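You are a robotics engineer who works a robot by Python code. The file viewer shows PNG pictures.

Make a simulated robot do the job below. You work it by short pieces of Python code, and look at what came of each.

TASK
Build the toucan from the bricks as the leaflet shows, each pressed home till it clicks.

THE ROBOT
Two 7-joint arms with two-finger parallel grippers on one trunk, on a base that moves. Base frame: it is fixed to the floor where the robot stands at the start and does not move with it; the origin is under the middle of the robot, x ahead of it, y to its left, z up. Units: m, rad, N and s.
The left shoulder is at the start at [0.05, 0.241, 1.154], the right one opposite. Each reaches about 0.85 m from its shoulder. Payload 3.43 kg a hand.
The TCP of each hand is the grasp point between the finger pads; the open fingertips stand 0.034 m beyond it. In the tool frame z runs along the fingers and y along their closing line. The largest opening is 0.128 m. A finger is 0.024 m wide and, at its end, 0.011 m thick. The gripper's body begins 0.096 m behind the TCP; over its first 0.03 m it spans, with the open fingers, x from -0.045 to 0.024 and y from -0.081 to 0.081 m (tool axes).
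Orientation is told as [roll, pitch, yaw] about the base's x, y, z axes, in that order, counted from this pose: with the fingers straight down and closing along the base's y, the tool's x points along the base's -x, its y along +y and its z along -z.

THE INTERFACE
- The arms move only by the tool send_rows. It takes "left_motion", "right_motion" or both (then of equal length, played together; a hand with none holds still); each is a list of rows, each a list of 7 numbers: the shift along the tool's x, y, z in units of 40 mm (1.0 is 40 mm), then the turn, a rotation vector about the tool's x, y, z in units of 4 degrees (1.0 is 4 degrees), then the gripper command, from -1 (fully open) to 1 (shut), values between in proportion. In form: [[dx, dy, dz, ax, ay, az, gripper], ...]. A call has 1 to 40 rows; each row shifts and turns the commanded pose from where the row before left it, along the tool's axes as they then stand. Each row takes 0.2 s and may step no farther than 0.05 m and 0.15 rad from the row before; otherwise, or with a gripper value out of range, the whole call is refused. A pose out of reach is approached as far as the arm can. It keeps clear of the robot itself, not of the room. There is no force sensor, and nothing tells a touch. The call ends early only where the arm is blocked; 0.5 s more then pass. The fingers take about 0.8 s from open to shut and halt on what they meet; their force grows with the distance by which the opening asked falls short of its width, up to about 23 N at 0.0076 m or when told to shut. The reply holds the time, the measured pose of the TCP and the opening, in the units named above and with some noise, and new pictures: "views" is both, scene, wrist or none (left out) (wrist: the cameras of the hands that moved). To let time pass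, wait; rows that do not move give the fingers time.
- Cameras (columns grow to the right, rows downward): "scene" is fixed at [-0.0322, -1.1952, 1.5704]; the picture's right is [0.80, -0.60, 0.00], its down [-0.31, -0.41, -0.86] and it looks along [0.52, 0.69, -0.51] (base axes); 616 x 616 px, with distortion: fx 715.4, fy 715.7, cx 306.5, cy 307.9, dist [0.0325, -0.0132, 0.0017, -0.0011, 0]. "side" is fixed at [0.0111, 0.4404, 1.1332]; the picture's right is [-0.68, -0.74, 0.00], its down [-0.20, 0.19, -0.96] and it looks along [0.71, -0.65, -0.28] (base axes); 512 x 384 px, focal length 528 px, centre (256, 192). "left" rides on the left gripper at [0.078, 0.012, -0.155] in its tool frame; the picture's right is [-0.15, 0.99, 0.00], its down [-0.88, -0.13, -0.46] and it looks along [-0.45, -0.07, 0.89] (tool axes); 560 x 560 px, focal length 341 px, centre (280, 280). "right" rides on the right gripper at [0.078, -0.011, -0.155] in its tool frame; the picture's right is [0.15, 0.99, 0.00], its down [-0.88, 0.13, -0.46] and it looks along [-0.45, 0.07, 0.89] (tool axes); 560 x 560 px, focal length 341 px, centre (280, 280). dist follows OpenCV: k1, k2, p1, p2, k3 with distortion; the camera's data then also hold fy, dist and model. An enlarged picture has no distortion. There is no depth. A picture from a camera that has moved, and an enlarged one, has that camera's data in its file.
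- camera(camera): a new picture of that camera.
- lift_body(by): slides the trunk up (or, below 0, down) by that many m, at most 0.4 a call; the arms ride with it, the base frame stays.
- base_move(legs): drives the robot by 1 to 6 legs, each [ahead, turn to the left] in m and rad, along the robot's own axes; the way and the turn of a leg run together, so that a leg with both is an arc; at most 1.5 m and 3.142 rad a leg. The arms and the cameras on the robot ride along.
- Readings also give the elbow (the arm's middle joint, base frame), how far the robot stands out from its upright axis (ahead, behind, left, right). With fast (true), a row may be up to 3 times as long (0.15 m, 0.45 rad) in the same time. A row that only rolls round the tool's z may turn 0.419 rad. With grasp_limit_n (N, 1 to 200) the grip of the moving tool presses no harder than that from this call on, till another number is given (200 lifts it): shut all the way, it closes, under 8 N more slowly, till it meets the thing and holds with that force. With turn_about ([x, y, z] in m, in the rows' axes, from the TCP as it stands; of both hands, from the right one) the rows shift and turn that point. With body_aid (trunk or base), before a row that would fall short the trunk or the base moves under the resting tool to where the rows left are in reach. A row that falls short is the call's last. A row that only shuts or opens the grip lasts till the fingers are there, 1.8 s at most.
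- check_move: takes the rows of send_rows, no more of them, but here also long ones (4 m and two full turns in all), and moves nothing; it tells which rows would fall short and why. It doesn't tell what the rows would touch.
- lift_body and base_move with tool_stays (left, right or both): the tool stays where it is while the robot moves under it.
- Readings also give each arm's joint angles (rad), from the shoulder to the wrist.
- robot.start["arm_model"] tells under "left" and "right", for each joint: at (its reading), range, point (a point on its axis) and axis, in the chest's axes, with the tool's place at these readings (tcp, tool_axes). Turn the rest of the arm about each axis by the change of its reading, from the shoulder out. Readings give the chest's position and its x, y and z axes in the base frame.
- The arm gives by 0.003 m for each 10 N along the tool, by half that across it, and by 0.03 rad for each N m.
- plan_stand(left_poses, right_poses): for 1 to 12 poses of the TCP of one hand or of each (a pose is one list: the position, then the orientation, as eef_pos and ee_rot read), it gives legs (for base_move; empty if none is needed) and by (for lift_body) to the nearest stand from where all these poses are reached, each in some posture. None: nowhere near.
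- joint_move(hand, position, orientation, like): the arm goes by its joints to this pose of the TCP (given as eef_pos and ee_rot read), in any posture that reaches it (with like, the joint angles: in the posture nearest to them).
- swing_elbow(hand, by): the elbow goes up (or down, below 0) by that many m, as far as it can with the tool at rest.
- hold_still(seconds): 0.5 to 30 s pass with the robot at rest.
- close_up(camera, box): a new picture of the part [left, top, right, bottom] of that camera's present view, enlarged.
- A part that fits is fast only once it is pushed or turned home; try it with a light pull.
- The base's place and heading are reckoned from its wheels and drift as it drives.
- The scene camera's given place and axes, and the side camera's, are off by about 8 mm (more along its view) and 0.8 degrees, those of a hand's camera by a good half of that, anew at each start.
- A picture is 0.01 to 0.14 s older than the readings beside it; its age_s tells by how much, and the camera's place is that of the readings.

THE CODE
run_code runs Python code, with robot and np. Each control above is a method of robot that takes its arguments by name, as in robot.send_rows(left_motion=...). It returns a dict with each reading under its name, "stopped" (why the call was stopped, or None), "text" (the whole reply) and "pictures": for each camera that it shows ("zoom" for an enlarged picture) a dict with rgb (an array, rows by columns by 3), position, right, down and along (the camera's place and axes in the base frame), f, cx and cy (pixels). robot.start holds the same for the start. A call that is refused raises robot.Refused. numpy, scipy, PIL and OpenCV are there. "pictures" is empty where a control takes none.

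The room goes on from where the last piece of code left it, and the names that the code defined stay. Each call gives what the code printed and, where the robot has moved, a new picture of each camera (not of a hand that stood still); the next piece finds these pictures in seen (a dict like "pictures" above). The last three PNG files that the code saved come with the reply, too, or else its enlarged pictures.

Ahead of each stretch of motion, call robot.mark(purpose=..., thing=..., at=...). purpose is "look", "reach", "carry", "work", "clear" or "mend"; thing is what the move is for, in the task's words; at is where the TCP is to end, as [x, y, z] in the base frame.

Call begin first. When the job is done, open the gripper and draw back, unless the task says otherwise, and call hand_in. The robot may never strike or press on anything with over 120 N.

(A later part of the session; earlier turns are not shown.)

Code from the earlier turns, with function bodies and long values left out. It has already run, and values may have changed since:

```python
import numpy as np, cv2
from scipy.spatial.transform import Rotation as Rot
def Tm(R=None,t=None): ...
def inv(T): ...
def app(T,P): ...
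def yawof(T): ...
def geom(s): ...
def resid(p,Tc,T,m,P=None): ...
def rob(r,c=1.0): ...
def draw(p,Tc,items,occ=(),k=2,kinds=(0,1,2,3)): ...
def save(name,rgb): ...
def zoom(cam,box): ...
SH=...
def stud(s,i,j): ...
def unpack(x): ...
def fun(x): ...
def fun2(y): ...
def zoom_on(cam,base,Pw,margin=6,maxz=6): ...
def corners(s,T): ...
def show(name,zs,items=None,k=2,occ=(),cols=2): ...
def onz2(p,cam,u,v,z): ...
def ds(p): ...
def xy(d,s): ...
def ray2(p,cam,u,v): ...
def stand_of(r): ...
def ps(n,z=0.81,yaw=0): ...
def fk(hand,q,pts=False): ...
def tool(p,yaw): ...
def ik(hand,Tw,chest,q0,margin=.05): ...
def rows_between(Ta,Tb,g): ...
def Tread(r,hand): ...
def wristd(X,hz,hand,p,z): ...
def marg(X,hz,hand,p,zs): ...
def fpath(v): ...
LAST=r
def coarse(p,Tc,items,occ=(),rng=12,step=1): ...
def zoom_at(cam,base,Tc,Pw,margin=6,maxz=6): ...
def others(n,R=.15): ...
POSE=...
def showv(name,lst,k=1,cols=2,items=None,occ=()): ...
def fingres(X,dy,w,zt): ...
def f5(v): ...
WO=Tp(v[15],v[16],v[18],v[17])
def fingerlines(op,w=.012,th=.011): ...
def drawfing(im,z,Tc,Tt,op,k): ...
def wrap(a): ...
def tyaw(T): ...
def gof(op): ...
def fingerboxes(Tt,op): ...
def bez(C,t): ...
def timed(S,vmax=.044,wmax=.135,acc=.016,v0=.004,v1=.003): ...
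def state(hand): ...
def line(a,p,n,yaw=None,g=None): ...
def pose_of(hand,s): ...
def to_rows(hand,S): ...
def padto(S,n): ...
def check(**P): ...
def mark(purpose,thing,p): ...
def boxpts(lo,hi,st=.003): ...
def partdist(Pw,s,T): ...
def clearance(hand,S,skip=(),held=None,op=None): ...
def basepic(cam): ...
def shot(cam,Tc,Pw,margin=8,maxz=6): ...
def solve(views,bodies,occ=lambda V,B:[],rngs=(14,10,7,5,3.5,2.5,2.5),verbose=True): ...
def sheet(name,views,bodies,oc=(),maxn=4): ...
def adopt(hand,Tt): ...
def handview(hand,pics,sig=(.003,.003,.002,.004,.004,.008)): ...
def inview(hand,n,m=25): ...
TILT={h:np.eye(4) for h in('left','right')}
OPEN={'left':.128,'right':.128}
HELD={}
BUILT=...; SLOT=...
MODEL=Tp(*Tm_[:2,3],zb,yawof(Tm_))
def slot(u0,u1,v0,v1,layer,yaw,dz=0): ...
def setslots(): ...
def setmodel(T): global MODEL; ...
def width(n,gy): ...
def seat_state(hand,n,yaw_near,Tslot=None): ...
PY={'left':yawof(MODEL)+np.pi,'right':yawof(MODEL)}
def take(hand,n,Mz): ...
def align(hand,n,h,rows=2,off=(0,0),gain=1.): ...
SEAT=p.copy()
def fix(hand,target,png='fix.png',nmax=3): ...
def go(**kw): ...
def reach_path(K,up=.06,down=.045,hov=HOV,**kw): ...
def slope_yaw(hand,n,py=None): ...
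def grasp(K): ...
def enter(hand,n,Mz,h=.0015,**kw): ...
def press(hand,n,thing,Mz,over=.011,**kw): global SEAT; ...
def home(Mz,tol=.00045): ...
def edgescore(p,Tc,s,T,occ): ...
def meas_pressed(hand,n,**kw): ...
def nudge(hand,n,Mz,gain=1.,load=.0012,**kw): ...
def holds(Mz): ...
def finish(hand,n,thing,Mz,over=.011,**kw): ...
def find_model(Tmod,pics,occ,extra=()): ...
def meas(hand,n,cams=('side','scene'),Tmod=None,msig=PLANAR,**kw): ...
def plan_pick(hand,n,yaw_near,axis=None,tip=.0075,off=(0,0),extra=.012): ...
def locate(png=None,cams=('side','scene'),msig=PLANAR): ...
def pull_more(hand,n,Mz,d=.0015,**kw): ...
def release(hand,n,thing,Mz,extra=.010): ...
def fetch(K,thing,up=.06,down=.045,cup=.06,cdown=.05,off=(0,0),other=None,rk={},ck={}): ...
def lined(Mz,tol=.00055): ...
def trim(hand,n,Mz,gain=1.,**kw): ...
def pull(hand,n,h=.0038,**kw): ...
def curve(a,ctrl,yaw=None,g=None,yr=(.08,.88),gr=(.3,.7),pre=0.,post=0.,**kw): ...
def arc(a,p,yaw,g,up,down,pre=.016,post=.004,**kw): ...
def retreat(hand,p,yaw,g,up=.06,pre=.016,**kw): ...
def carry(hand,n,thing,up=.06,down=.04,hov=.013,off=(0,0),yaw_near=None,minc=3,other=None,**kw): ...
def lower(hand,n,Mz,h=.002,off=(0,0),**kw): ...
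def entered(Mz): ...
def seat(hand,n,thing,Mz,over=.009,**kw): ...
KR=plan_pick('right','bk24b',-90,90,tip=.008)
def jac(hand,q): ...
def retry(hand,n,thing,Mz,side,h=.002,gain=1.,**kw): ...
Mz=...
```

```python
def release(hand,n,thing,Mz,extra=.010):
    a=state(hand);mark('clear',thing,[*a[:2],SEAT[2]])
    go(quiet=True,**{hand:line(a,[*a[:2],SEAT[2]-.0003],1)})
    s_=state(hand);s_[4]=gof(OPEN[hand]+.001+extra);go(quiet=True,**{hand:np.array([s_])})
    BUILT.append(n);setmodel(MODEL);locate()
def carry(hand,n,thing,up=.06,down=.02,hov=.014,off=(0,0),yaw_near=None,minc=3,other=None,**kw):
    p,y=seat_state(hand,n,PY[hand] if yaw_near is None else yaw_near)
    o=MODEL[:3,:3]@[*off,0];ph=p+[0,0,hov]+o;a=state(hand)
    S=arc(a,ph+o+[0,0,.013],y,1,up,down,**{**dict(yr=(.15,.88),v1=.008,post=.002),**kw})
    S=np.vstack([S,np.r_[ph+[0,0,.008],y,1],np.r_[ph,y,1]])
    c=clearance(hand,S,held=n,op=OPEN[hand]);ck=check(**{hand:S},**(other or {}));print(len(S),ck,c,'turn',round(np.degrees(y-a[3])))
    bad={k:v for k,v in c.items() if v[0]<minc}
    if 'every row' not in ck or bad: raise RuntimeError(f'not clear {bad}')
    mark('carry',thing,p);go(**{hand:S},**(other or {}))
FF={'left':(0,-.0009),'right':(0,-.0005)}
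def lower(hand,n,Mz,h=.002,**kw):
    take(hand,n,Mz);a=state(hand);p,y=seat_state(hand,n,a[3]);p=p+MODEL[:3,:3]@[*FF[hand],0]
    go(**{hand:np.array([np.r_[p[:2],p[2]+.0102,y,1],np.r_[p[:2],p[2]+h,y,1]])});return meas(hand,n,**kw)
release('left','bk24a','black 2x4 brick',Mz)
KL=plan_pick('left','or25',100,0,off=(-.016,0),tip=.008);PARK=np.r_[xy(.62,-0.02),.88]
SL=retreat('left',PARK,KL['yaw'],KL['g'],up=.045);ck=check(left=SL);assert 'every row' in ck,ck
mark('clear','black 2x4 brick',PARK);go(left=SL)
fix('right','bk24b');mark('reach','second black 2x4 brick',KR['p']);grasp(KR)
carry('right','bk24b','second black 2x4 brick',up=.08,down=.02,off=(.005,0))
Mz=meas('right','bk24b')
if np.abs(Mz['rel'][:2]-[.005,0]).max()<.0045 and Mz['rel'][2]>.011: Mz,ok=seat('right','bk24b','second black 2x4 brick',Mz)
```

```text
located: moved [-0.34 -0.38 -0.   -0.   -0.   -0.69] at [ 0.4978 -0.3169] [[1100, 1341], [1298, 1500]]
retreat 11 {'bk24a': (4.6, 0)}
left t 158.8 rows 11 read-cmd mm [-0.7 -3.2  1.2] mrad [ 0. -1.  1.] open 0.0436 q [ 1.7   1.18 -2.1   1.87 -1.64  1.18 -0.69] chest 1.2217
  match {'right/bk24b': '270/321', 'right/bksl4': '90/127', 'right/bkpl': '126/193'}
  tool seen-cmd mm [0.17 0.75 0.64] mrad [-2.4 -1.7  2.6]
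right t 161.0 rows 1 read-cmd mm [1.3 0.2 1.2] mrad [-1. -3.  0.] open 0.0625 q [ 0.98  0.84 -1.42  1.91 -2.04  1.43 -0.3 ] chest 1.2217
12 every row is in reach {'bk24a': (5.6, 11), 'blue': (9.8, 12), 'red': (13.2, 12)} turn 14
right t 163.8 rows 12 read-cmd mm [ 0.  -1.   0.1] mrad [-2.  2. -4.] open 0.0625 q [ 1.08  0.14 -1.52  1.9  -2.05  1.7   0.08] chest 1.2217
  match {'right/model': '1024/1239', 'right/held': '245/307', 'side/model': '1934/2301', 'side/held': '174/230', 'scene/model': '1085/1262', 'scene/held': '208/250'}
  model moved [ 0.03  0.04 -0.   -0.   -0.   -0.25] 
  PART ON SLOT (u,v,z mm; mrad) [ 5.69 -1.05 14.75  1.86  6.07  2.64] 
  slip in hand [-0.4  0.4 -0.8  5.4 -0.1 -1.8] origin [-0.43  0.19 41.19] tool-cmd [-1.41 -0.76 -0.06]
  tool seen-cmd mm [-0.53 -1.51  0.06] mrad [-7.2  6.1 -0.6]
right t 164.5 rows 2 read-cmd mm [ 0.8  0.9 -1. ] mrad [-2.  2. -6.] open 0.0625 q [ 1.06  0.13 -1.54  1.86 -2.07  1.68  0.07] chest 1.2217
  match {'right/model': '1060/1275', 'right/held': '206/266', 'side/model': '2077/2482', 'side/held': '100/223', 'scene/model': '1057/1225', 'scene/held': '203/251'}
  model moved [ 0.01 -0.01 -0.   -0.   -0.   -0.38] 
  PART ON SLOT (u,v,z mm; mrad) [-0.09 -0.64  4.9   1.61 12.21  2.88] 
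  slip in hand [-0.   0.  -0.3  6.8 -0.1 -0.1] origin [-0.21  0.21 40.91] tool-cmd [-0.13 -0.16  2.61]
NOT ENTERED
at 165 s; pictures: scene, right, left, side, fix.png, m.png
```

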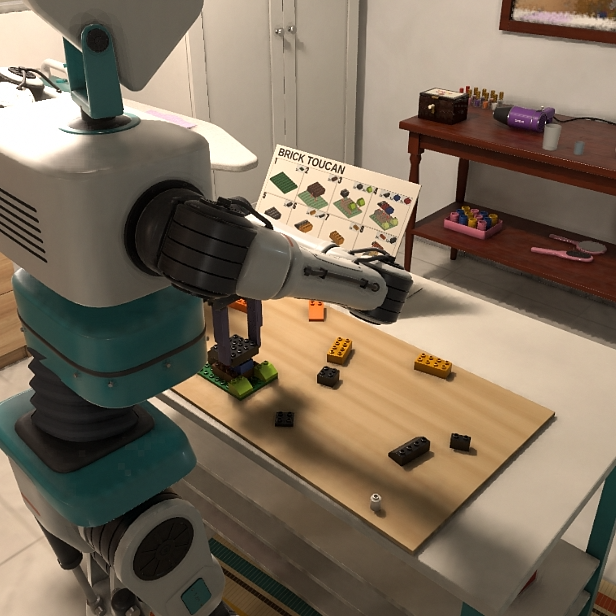

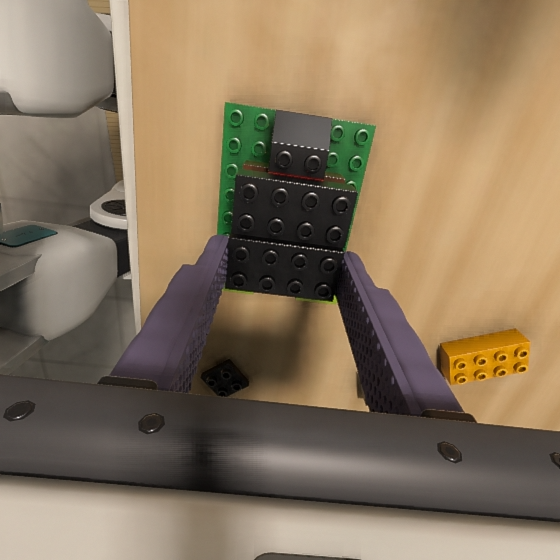

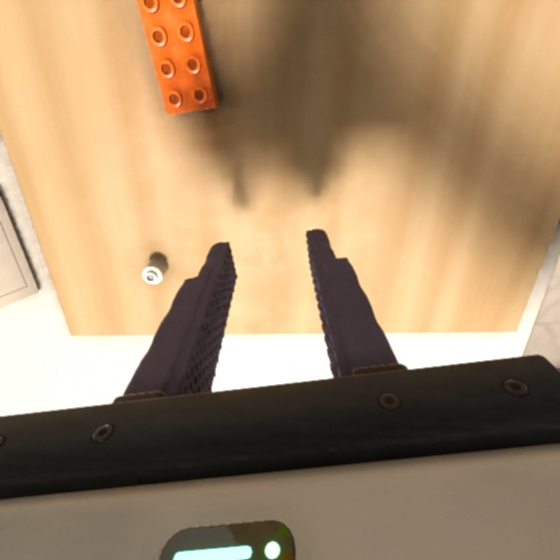

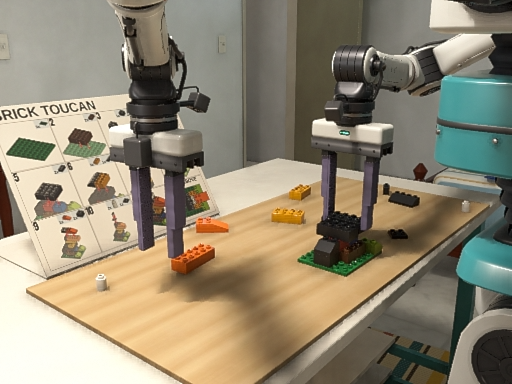

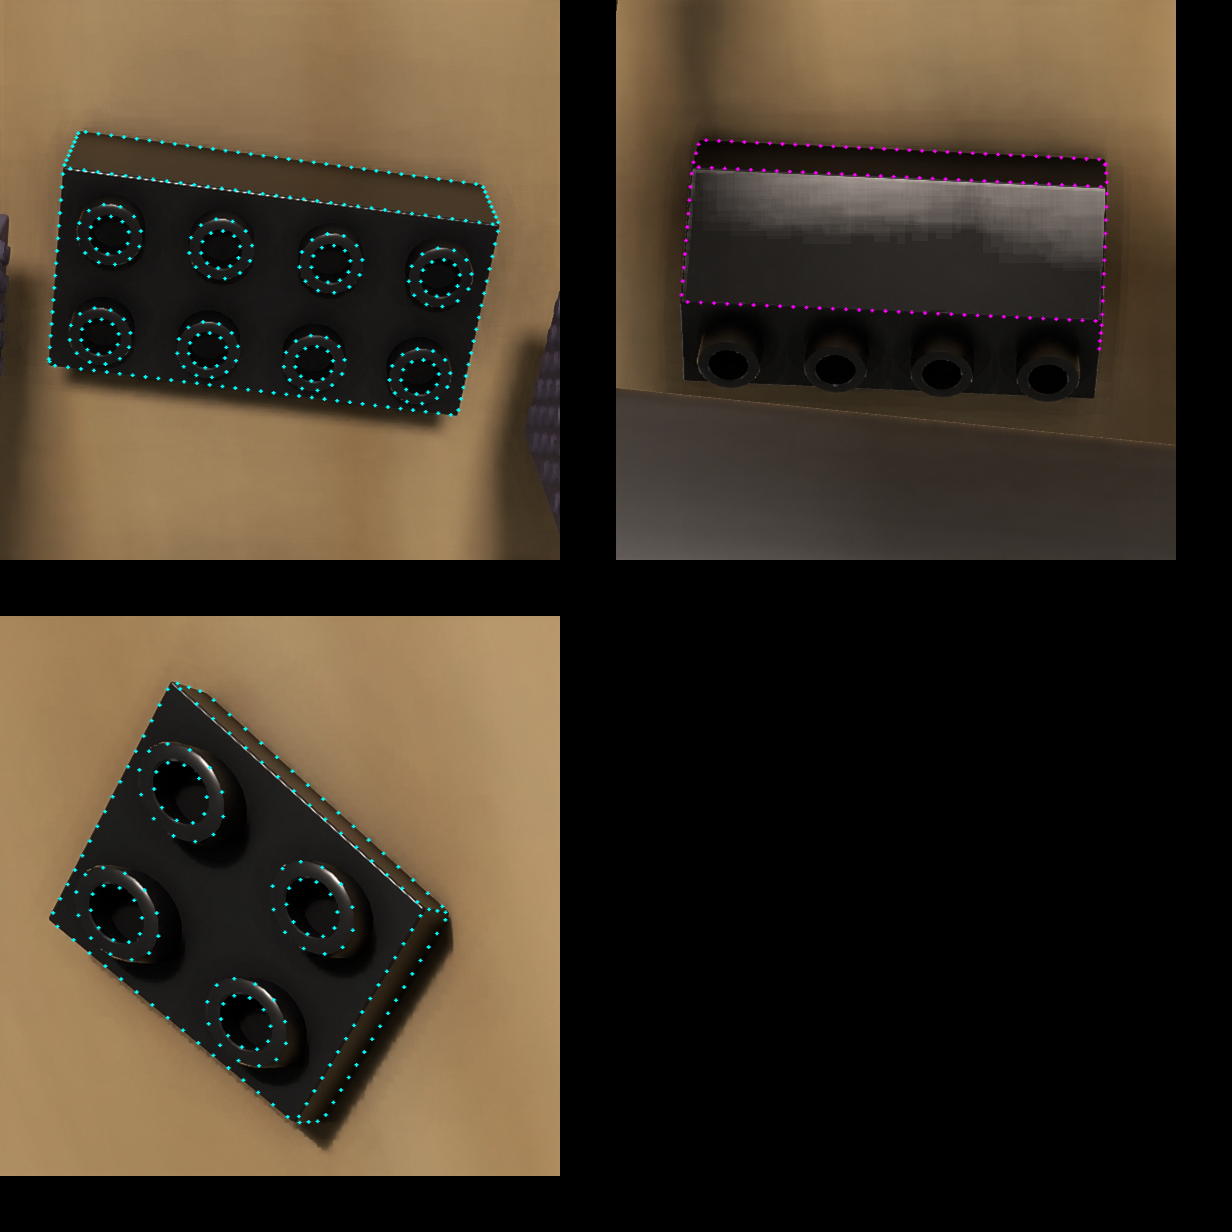

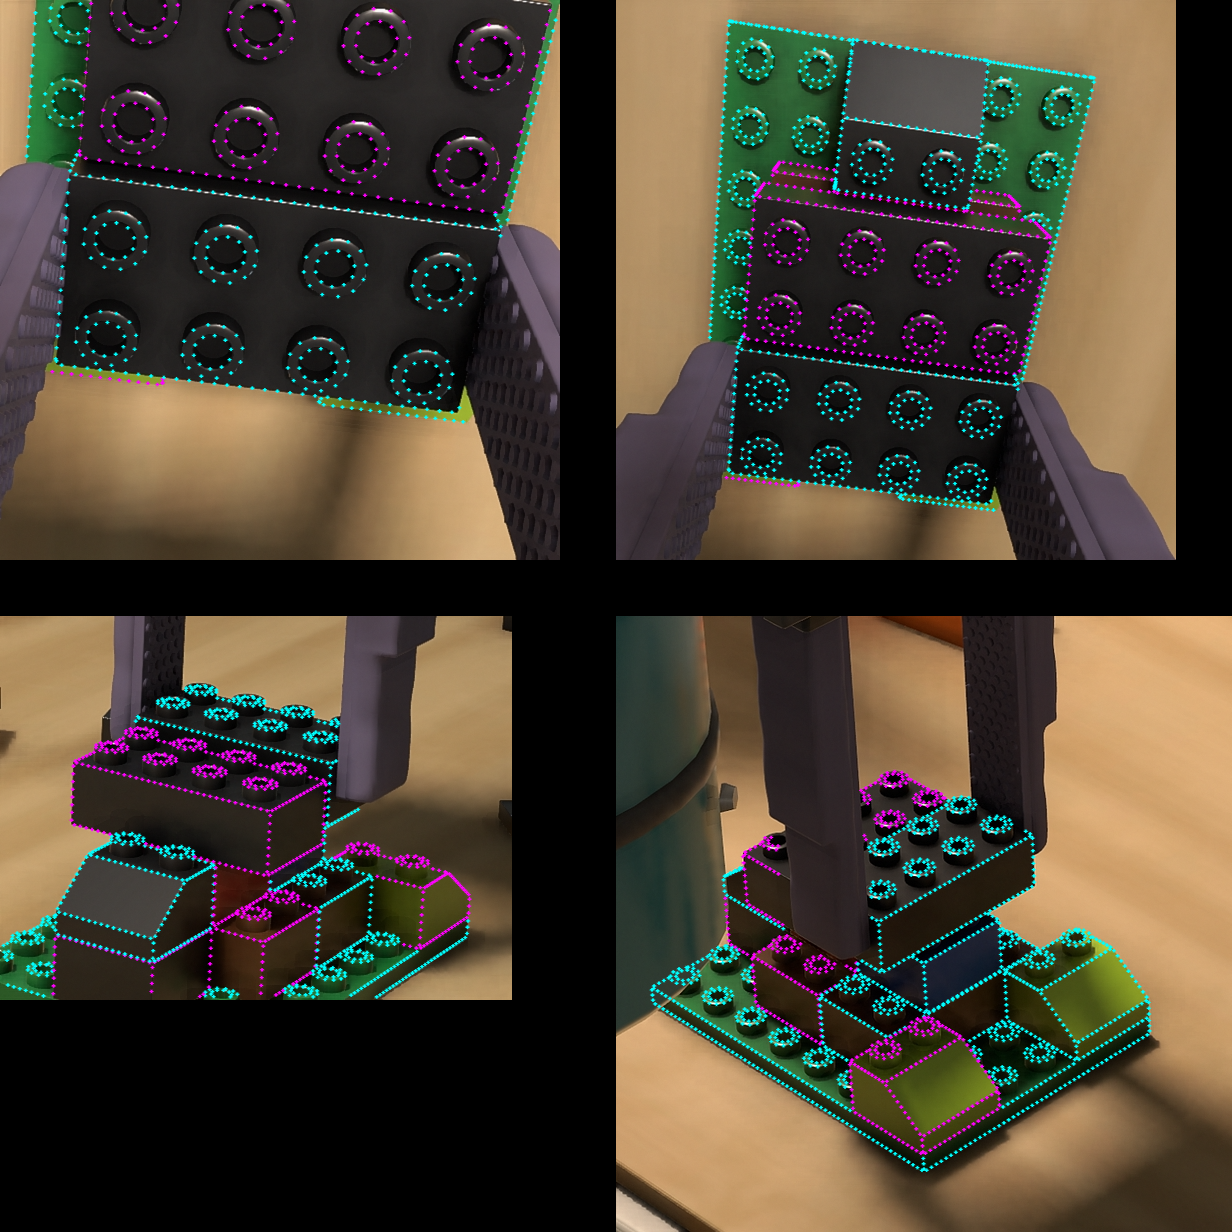

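```python
FF={'left':(0,-.0004),'right':(0,0)}
_solve=solve
def solve(views,bodies,occ=lambda V,B:[],rngs=(14,10,7,5,3.5,2.5,2.5),verbose=True):
    if 'held' not in bodies: return _solve(views,bodies,occ,rngs,verbose)
    hand=[k for k in views if k in('left','right')][0];T0={k:v['T'].copy() for k,v in {**views,**bodies}.items()}
    r=app(T0['held'],[0,0,.015])-T0[hand][:3,3];r/=np.linalg.norm(r);best=None
    bodies['held']['sig'][3:5]=.006
    for d in(0,.0008,-.0008):
        for k,v in {**views,**bodies}.items(): v['T']=T0[k].copy()
        bodies['held']['T']=Tm(None,r*d)@T0['held']
        q=_solve(views,bodies,occ,rngs if d==0 else (5,4,3,2.5,2.5),False);fr={k:a[0]/a[1] for k,a in q.items() if k[1]=='held'};sc=sum(fr.values())
        if best is None or sc>best[0]: best=(sc,{k:v['T'].copy() for k,v in {**views,**bodies}.items()},q)
        if min([v for k,v in fr.items() if k[0]!=hand]+[1])>.72: break
    for k,v in {**views,**bodies}.items(): v['T']=best[1][k]
    if verbose: print('  match',{f'{k[0]}/{k[1]}':f'{a[0]}/{a[1]}' for k,a in best[2].items()})
    return best[2]
Mz=meas('right','bk24b')
```

```text
match {'right/model': '1054/1275', 'right/held': '206/267', 'side/model': '2075/2482', 'side/held': '91/224', 'scene/model': '1056/1225', 'scene/held': '184/250'}
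  model moved [ 0.   -0.01 -0.   -0.   -0.   -0.43] 
  PART ON SLOT (u,v,z mm; mrad) [-0.1  -0.57  4.89  5.66 12.18  4.01] 
  slip in hand [-0.  -0.1 -0.3  2.8 -0.1 -1.3] origin [-0.21  0.29 40.91] tool-cmd [-0.14 -0.16  2.61]
at 165 s; pictures: m.png
```

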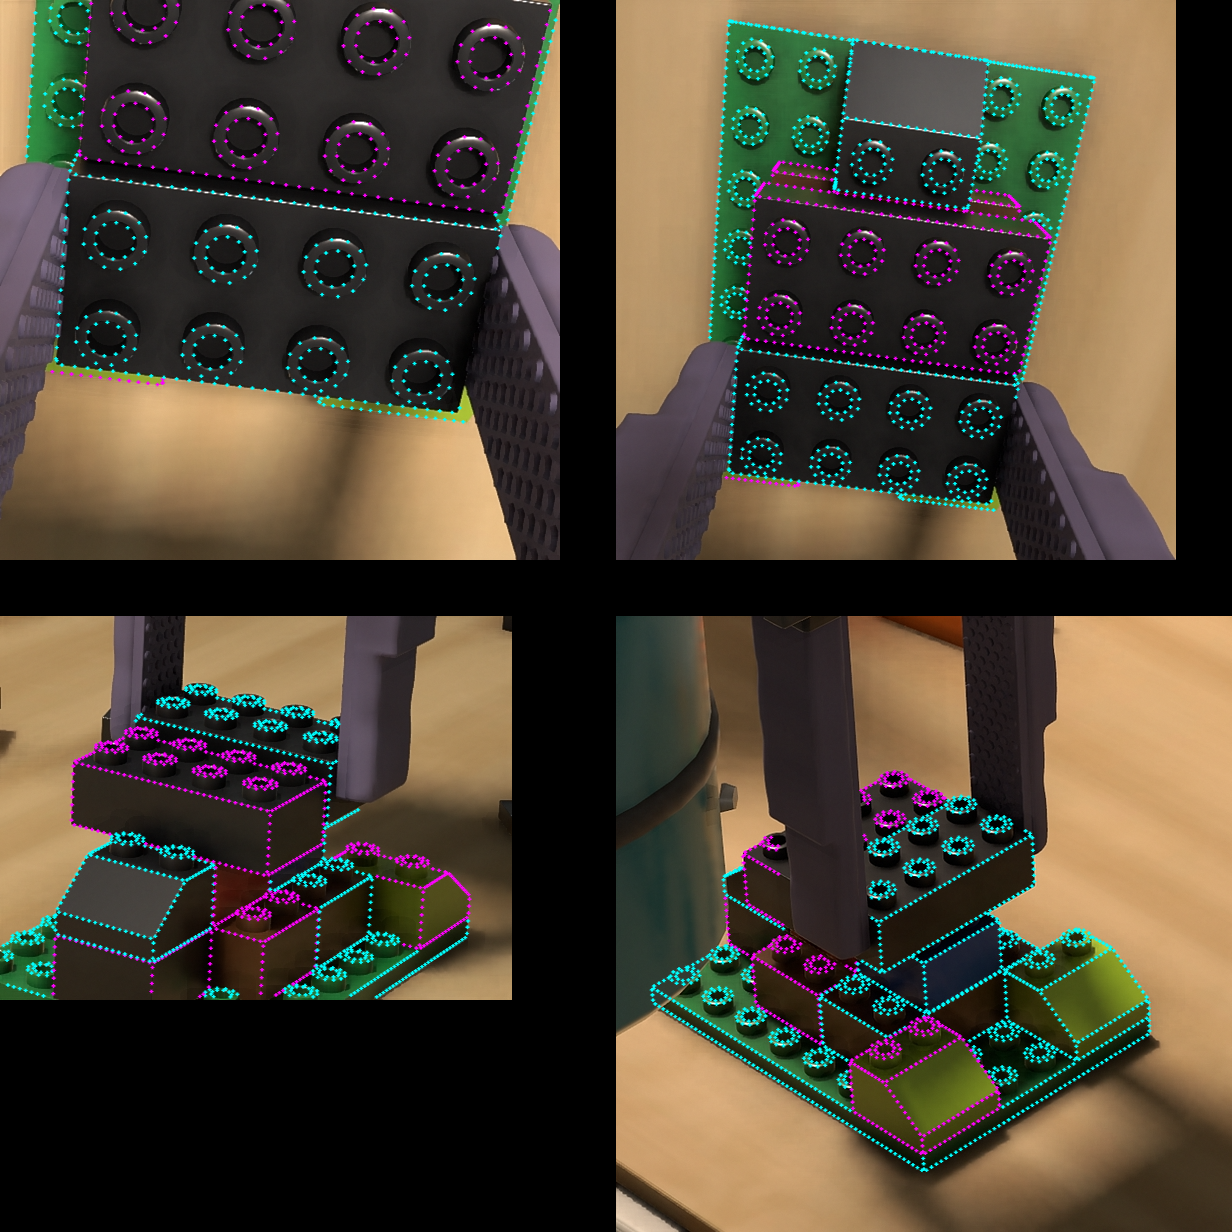

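```python
import inspect
Mz=meas('right','bk24b');print(Mz['rel']*1e3, state('right'))
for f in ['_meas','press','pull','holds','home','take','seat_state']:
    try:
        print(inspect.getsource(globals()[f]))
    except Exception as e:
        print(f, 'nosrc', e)
```

```text
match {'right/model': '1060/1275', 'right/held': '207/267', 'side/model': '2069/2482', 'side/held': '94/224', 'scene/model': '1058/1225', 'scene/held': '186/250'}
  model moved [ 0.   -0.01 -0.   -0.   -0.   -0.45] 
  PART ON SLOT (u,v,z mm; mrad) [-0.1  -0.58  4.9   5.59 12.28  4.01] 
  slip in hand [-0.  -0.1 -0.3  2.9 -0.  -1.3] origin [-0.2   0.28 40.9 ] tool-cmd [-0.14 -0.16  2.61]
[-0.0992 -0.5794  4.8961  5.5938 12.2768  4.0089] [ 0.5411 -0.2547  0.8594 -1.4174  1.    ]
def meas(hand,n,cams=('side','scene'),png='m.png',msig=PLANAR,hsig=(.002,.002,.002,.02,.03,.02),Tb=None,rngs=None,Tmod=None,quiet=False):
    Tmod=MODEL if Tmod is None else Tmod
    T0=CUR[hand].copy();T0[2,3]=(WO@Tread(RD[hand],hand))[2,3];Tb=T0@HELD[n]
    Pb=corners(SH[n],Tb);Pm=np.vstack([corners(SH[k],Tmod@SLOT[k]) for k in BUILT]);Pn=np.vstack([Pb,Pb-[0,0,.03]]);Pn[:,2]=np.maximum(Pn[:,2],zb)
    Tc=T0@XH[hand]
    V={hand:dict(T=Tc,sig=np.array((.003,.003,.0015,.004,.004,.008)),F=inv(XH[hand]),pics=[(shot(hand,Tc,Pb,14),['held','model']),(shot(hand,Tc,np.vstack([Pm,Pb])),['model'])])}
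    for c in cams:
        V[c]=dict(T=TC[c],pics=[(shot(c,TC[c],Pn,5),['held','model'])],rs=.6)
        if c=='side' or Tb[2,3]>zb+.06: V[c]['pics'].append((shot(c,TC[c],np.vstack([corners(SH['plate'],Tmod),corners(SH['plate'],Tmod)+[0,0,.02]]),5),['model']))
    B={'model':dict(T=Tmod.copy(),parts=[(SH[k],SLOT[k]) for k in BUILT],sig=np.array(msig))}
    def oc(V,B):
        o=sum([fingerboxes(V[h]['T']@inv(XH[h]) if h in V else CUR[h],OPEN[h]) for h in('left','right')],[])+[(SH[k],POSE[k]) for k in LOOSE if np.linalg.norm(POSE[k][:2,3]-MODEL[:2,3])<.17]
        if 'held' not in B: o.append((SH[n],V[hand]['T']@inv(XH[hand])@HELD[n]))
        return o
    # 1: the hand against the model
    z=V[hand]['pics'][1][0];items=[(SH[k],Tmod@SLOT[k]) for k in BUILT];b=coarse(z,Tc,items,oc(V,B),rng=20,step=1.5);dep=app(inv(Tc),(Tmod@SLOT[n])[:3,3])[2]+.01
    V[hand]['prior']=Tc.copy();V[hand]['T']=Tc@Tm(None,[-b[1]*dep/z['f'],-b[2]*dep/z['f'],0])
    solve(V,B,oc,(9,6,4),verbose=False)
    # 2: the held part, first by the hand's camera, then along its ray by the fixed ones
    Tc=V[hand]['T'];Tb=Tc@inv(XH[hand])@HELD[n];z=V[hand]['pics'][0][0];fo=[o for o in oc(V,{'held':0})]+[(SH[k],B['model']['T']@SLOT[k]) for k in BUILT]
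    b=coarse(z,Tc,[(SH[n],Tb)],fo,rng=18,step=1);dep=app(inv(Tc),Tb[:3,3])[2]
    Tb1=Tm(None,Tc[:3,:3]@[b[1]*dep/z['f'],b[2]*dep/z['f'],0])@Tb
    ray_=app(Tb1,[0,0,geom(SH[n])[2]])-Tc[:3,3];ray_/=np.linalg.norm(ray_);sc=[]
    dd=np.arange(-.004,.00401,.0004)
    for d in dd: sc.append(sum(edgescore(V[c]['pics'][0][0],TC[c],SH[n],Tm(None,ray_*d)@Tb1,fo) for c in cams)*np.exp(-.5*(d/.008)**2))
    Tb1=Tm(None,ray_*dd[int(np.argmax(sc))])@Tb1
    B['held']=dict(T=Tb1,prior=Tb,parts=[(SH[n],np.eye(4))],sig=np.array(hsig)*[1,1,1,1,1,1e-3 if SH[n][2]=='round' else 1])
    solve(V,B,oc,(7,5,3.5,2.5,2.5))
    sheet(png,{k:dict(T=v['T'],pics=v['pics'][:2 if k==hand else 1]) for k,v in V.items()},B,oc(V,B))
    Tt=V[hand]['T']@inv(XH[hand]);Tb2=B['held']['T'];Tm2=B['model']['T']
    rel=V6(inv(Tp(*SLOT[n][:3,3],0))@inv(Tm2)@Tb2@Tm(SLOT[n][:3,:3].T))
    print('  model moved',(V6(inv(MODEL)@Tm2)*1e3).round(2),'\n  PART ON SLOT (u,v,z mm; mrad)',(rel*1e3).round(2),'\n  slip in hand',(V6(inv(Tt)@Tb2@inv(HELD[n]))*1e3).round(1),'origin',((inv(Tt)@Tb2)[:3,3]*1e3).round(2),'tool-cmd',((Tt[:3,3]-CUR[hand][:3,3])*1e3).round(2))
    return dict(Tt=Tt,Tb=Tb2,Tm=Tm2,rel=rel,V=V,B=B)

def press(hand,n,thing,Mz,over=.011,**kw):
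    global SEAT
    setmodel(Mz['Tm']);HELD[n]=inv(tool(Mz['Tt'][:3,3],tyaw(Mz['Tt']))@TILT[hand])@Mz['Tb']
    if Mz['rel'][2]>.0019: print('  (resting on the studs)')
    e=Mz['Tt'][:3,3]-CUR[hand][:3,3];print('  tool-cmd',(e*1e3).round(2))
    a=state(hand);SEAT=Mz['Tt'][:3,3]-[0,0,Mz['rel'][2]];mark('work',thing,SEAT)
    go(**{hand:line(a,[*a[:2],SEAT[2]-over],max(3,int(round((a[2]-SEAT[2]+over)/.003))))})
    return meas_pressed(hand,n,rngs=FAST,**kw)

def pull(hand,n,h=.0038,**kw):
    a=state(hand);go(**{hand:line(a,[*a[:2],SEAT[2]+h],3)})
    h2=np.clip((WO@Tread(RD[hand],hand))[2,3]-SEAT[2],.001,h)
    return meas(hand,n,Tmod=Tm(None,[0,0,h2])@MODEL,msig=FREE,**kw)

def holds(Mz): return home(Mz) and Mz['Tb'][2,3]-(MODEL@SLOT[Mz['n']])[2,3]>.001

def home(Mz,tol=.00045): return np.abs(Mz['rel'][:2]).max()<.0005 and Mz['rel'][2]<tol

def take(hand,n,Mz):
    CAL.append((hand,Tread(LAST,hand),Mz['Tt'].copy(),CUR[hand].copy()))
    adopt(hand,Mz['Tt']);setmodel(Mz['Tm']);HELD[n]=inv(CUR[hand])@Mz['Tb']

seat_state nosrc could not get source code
at 165 s; pictures: m.png
```

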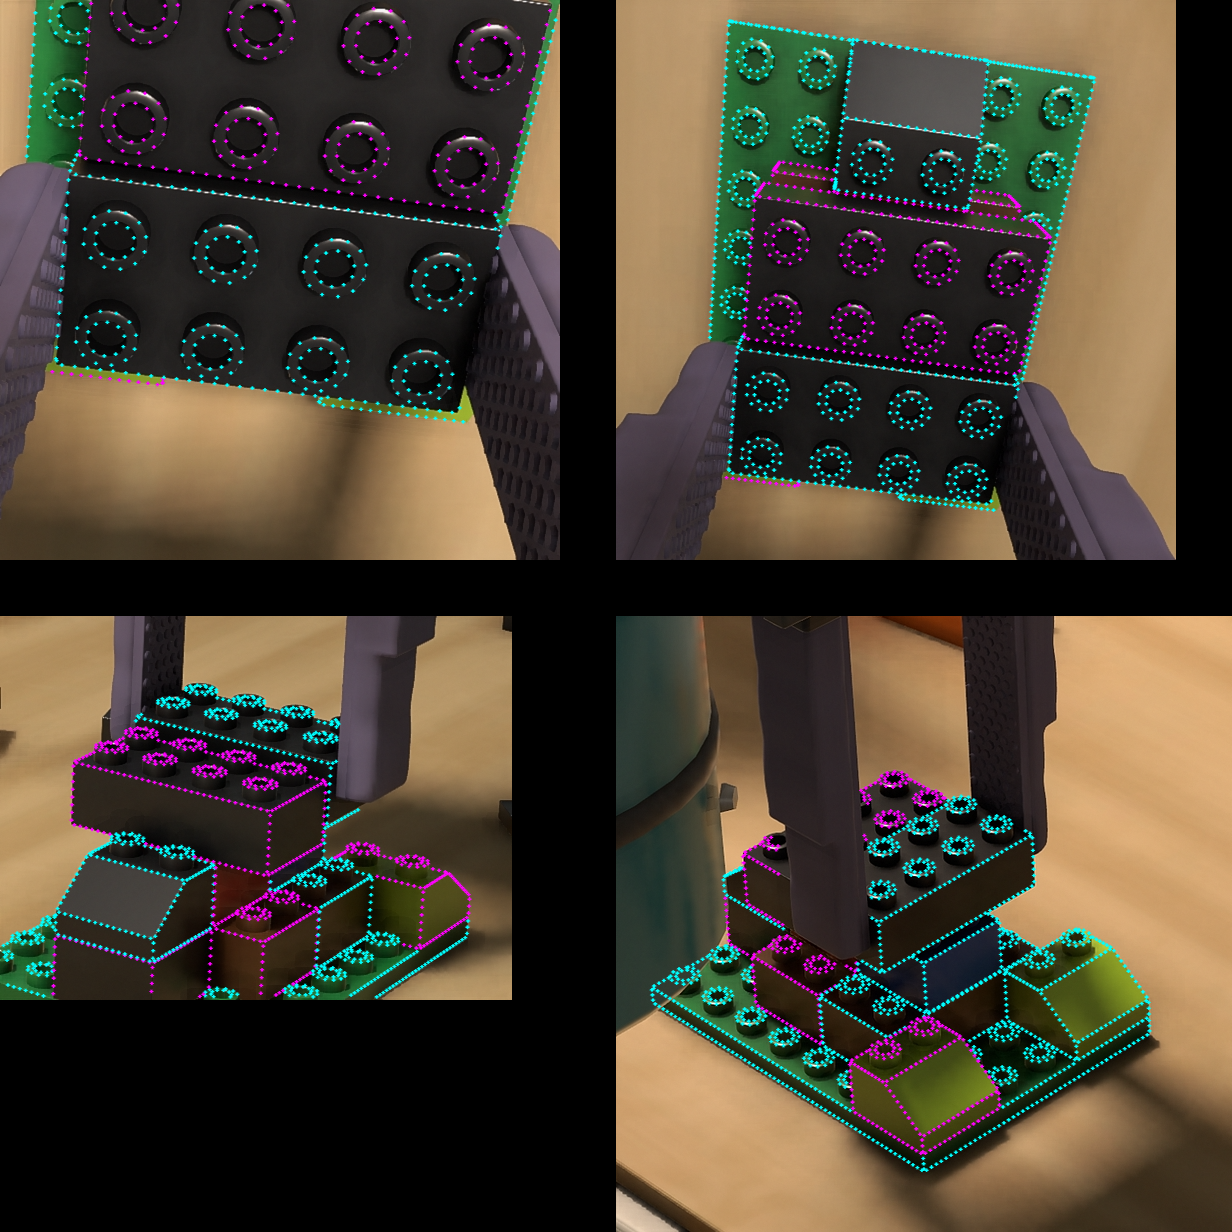

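```python
Mz=retry('right','bk24b','second black 2x4 brick',Mz,side=(.004,0),gain=.9);print(entered(Mz))
```

```text
right t 165.6 rows 4 read-cmd mm [ 1.7 -1.2 -2.5] mrad [-2.  2. -6.] open 0.0625 q [ 1.06  0.12 -1.54  1.86 -2.07  1.68  0.08] chest 1.2218
  match {'right/model': '1070/1270', 'right/held': '190/263', 'side/model': '2055/2452', 'side/held': '124/221', 'scene/model': '1017/1229', 'scene/held': '182/253'}
  model moved [ 0.24 -1.    0.   -0.   -0.    3.5 ] 
  PART ON SLOT (u,v,z mm; mrad) [-0.1  -0.02  3.81  7.48 13.4  -0.7 ] 
  slip in hand [-0.4  0.   0.8  5.  -5.1  0.2] origin [-0.52  0.36 41.71] tool-cmd [-1.16 -0.16  2.62]
True
at 166 s; pictures: scene, side, m.png
```

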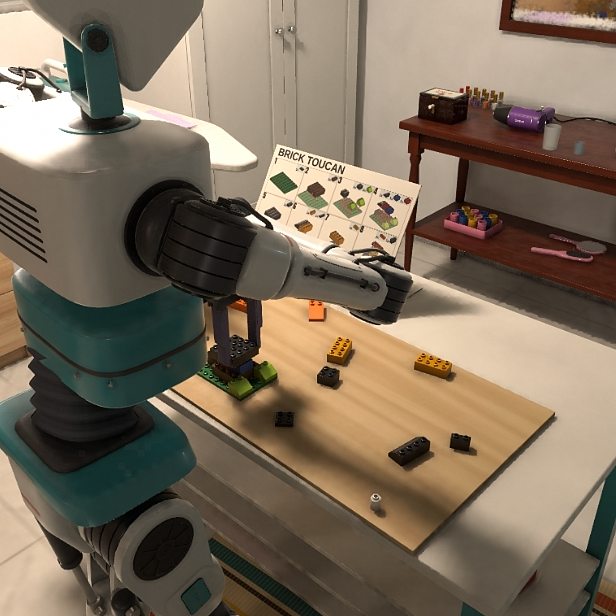

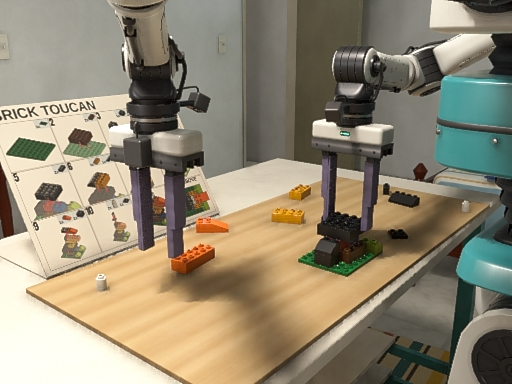

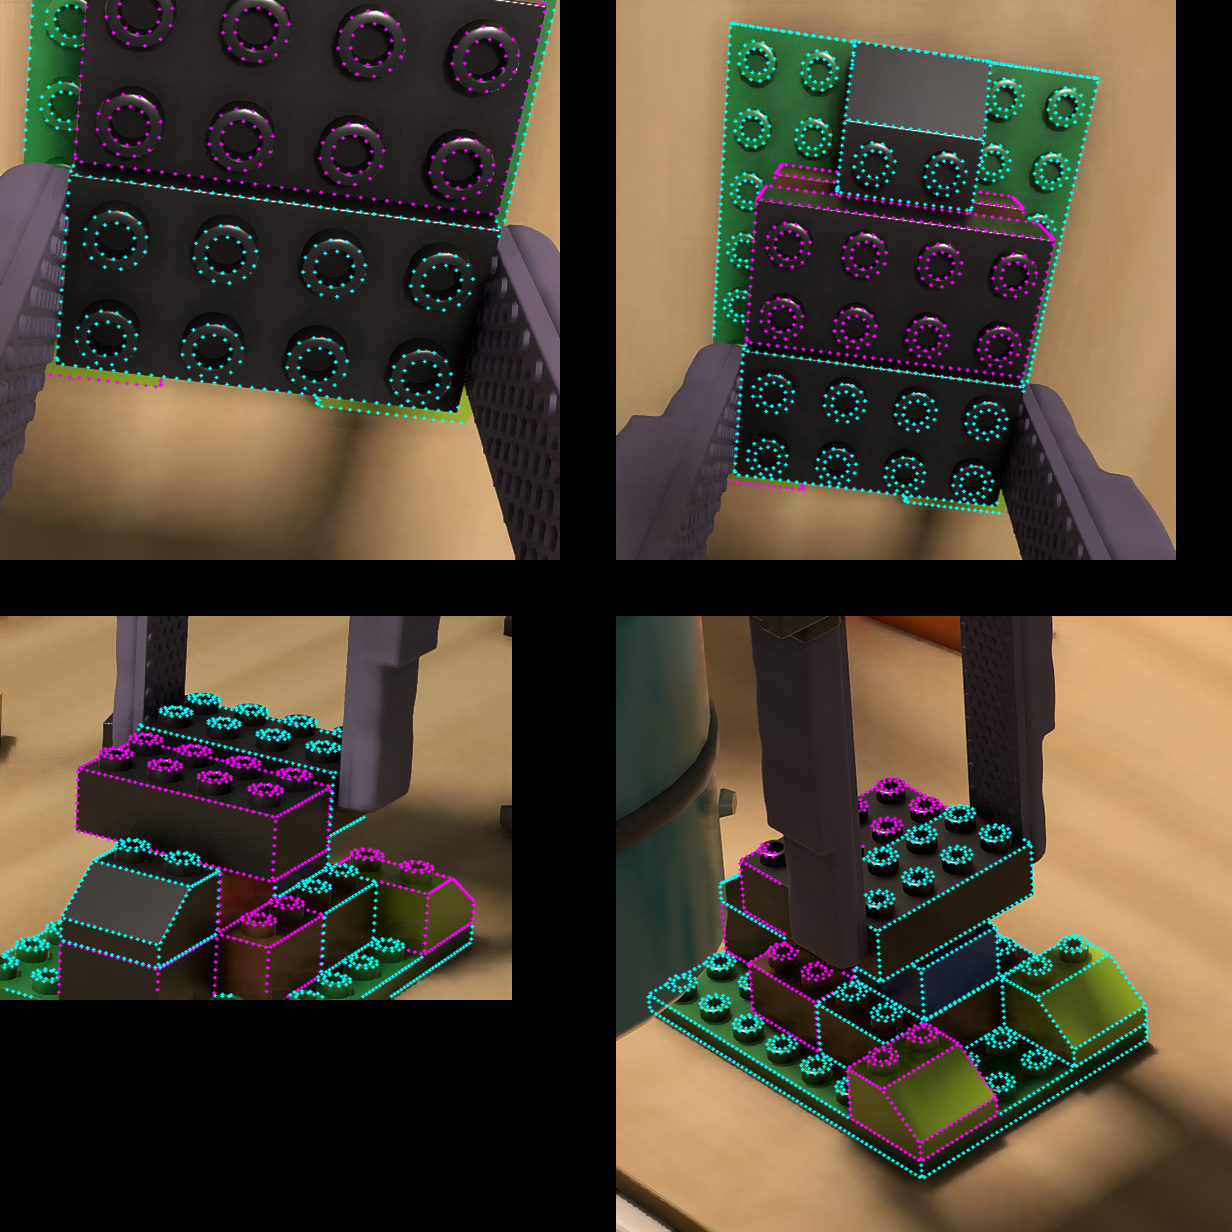

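```python
Mz,ok=finish('right','bk24b','second black 2x4 brick',Mz,.009);print(ok)
```

```text
(resting on the studs)
  tool-cmd [-1.16 -0.16  2.62]
right t 166.6 rows 3 read-cmd mm [ 0.7 -0.4 -8.5] mrad [-1. -1. -6.] open 0.0625 q [ 1.06  0.12 -1.54  1.85 -2.07  1.67  0.07] chest 1.2221
  match {'right/model': '1083/1324', 'right/held': '181/260', 'side/model': '2136/2530', 'side/held': '153/187', 'scene/model': '1030/1213', 'scene/held': '205/252'}
  model moved [-0.18 -0.08  0.   -0.   -0.    0.32] 
  PART ON SLOT (u,v,z mm; mrad) [-0.37  0.2   0.04  7.6   8.93  1.37] 
  slip in hand [ 0.3 -0.  -0.7  6.1 -8.4 -1.5] origin [-0.27  0.38 41.  ] tool-cmd [-1.05  0.17  8.33]
right t 167.5 rows 3 read-cmd mm [ 1.2  1.7 -0.6] mrad [-1. -1. -6.] open 0.0625 q [ 1.07  0.12 -1.54  1.86 -2.06  1.68  0.08] chest 1.2222
  match {'right/model': '1090/1324', 'right/held': '178/260', 'side/model': '2133/2510', 'side/held': '149/188', 'scene/model': '950/1214', 'scene/held': '199/252'}
  model moved [ 0.7   1.6   3.24 -2.03 -1.93 -1.72] 
  PART ON SLOT (u,v,z mm; mrad) [-0.44  0.2   0.13  8.79 12.27  1.19] 
  slip in hand [ 0.3 -0.1 -0.7  4.9 -5.7 -1.3] origin [-0.21  0.38 40.99] tool-cmd [-0.98  0.07 -1.13]
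HOLDS
True
at 168 s; pictures: scene, side, m.png
```

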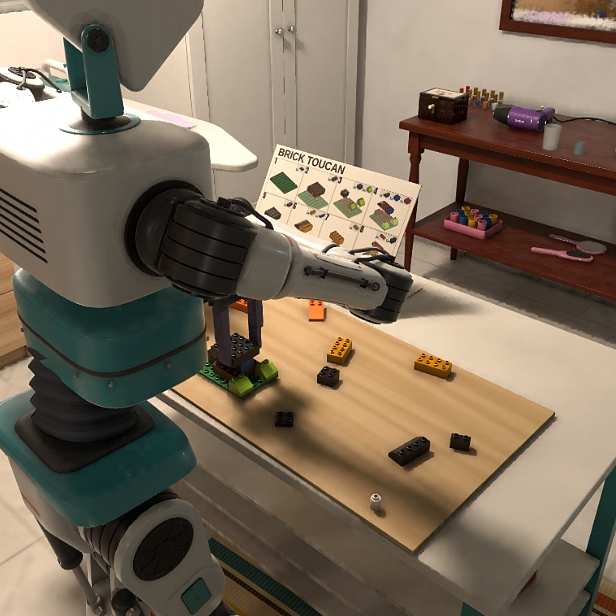

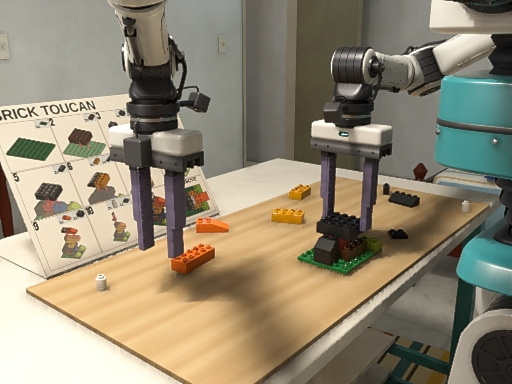

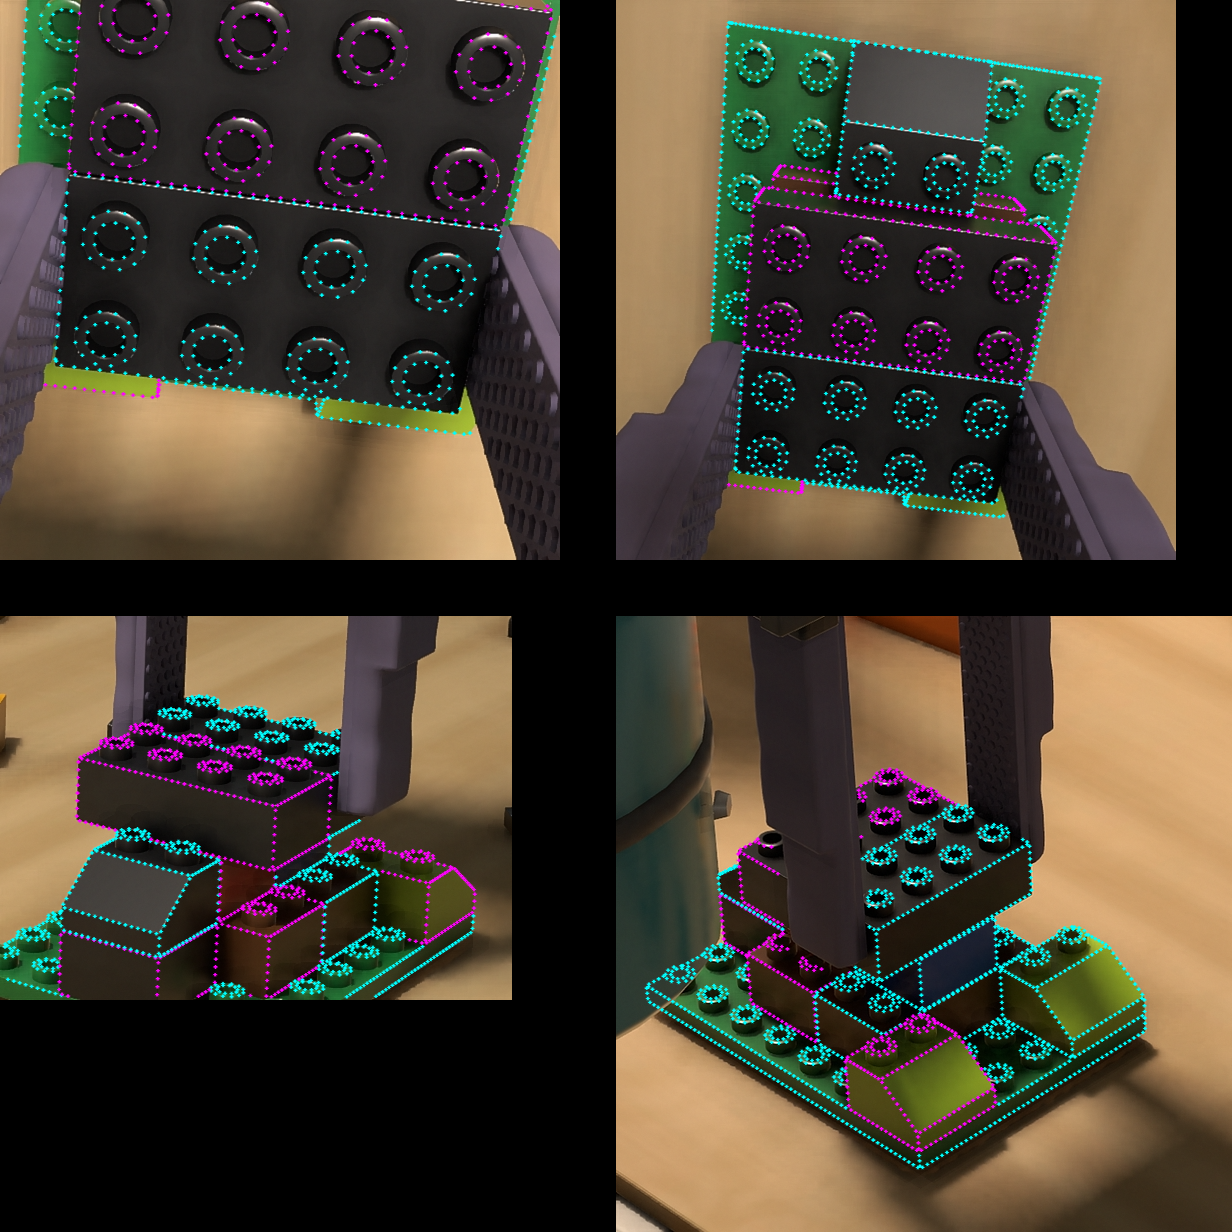

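```python
release('right','bk24b','second black 2x4 brick',Mz)
K=plan_pick('right','bksl4',slope_yaw('right','bksl4'),0,off=(-.001,0),tip=.008);print(K,np.degrees(K['yaw']),np.degrees(yawof(POSE['bksl4'])),np.degrees(yawof(MODEL@SLOT['bksl4'])))
print(SH['bksl4'],SLOT['bksl4'].round(4))
S=reach_path(K,up=.05,down=.045);print(check(right=S))
for k in SLOT: print(k,SH[k],(SLOT[k][:3,3]*1e3).round(1),round(np.degrees(yawof(SLOT[k]))))
```

```text
located: moved [ 1.01  1.67 -0.   -0.   -0.    0.73] at [ 0.4984 -0.318 ] [[1343, 1596], [1282, 1482]]
{'n': 'bksl4', 'hand': 'right', 'p': array([ 0.6424, -0.5953,  0.8134]), 'yaw': np.float64(-1.5811936360416627), 'g': -0.17777227730119982, 'w': np.float64(0.0633774257472768)} -90.59572193813204 89.40427806186796 99.12210161272743
(2, 4, 'slope', 1) [[-1.    -0.     0.    -0.016]
 [ 0.    -1.     0.     0.   ]
 [ 0.     0.     1.     0.064]
 [ 0.     0.     0.     1.   ]]
right bksl4 13 turn -9 path {'bk24a': (5.2, 0), 'bk24b': (4.2, 0), 'bksl4': (12.0, 13)}
   at grasp {'bksl4': (6.3, 0)}
every row is in reach
plate (8, 6, 'plate', 0) [0. 0. 0.] 0
brown1 (4, 2, 'brick', 0) [-16.    0.    6.4] 90
brown2 (4, 2, 'brick', 0) [16.   0.   6.4] -90
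bk22a (2, 2, 'brick', 0) [-48.    0.    6.4] 90
lime1 (2, 2, 'slope', 1) [48.  32.   6.4] 0
lime2 (2, 2, 'slope', 1) [ 48.  -32.    6.4] 0
bksl2 (2, 2, 'slope', 1) [-48.    0.   25.6] 180
red (2, 2, 'brick', 0) [-16.    0.   25.6] 90
blue (2, 2, 'brick', 0) [16.   0.  25.6] 90
bk24a (4, 2, 'brick', 0) [-16.    0.   44.8] 90
bk24b (4, 2, 'brick', 0) [16.   0.  44.8] 90
bksl4 (2, 4, 'slope', 1) [-16.   0.  64.] 180
yela (4, 2, 'brick', 0) [16.  0. 64.] 90
yelb (4, 2, 'brick', 0) [16.   0.  83.2] 0
bk12 (1, 2, 'brick', 0) [ -8.    0.  102.4] 0
or25 (5, 2, 'brick', 0) [ 40.    0.  102.4] 0
bk22b (2, 2, 'brick', 0) [  0.    0.  121.6] 0
orsl (4, 2, 'slope', 2) [ 48.    0.  121.6] 0
bkpl (2, 2, 'plate', 0) [  0.    0.  140.8] 0
white1 (1, 1, 'round', 0) [  8.    8.  147.2] 0
white2 (1, 1, 'round', 0) [  8.   -8.  147.2] 0
at 169 s; pictures: scene, right, side, 846_zoom.png, 847_zoom.png
```

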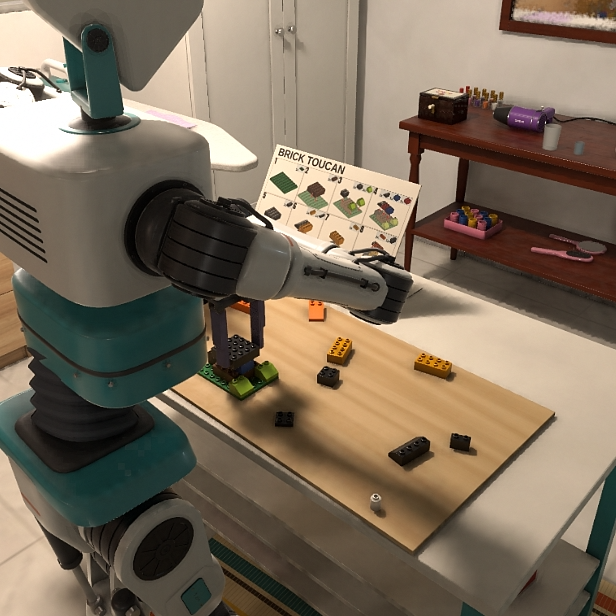

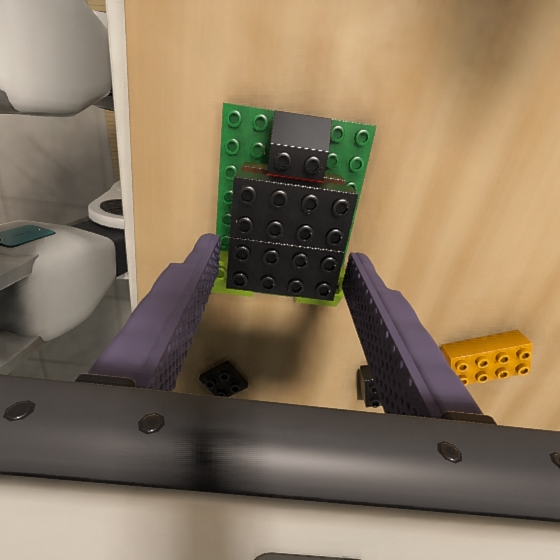

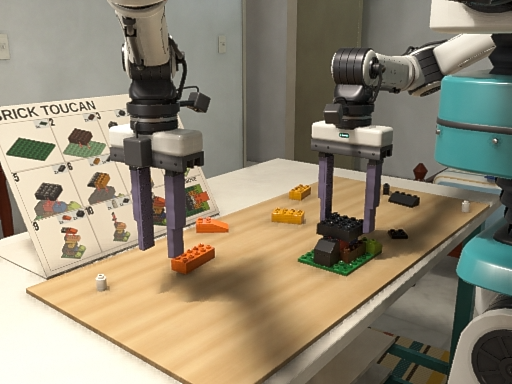

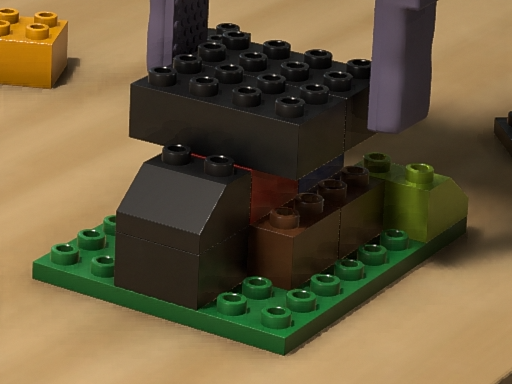

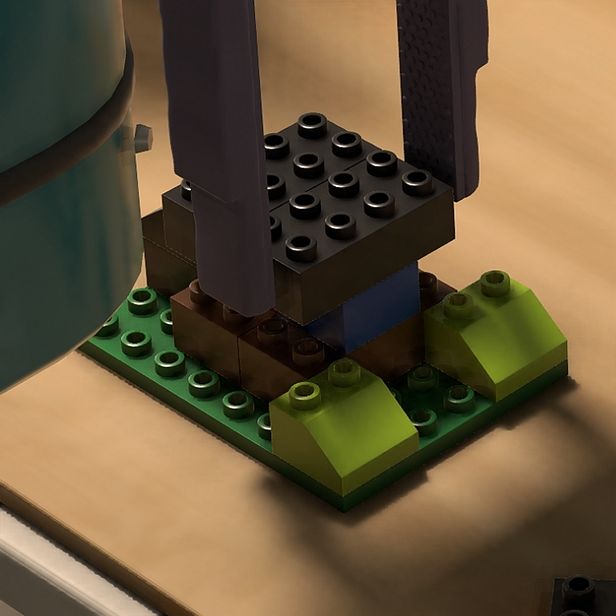

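```python
Mz=fetch(K,'wide black slope',up=.035,down=.045,cup=.08,cdown=.02,off=(.005,0))
```

```text
right bksl4 13 turn -9 path {'bk24a': (5.2, 0), 'bk24b': (4.2, 0), 'bksl4': (12.0, 13)}
   at grasp {'bksl4': (6.3, 0)}
right t 171.9 rows 13 read-cmd mm [-0.4  0.8 -0.4] mrad [ 0.  0. -1.] open 0.0746 q [ 0.98  1.18 -1.4   2.03 -1.94  1.33 -0.58] chest 1.2224
  match {'right/bksl4': '212/263', 'right/white2': '70/92'}
  tool seen-cmd mm [-0.72 -0.1  -0.33] mrad [-0.7  0.2  1.9]
right t 174.1 rows 1 read-cmd mm [1.2 1.4 0.6] mrad [ 0.  2. -1.] open 0.0624 q [ 0.94  1.15 -1.42  1.98 -1.98  1.28 -0.59] chest 1.2224
15 every row is in reach {'bk24a': (9.8, 15), 'bk24b': (9.8, 15)} turn 10
right t 177.6 rows 15 read-cmd mm [ 0.1 -0.4  1.6] mrad [-2.  1. -7.] open 0.0624 q [ 1.18  0.04 -1.56  1.82 -1.95  1.66  0.13] chest 1.2222
  match {'right/model': '1320/1555', 'right/held': '195/246', 'side/model': '1844/2275', 'side/held': '172/195', 'scene/model': '2571/3067', 'scene/held': '174/208'}
  model moved [-0.12  0.01  0.   -0.   -0.    0.05] 
  PART ON SLOT (u,v,z mm; mrad) [ 4.97 -1.1  14.31  2.6   2.24  8.21] 
  slip in hand [-0.6  0.4 -0.7  4.2 -2.5 -2.2] origin [ 0.3   0.21 41.28] tool-cmd [-1.66  0.39 -0.41]
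at 178 s; pictures: scene, right, side, fix.png, m.png
```

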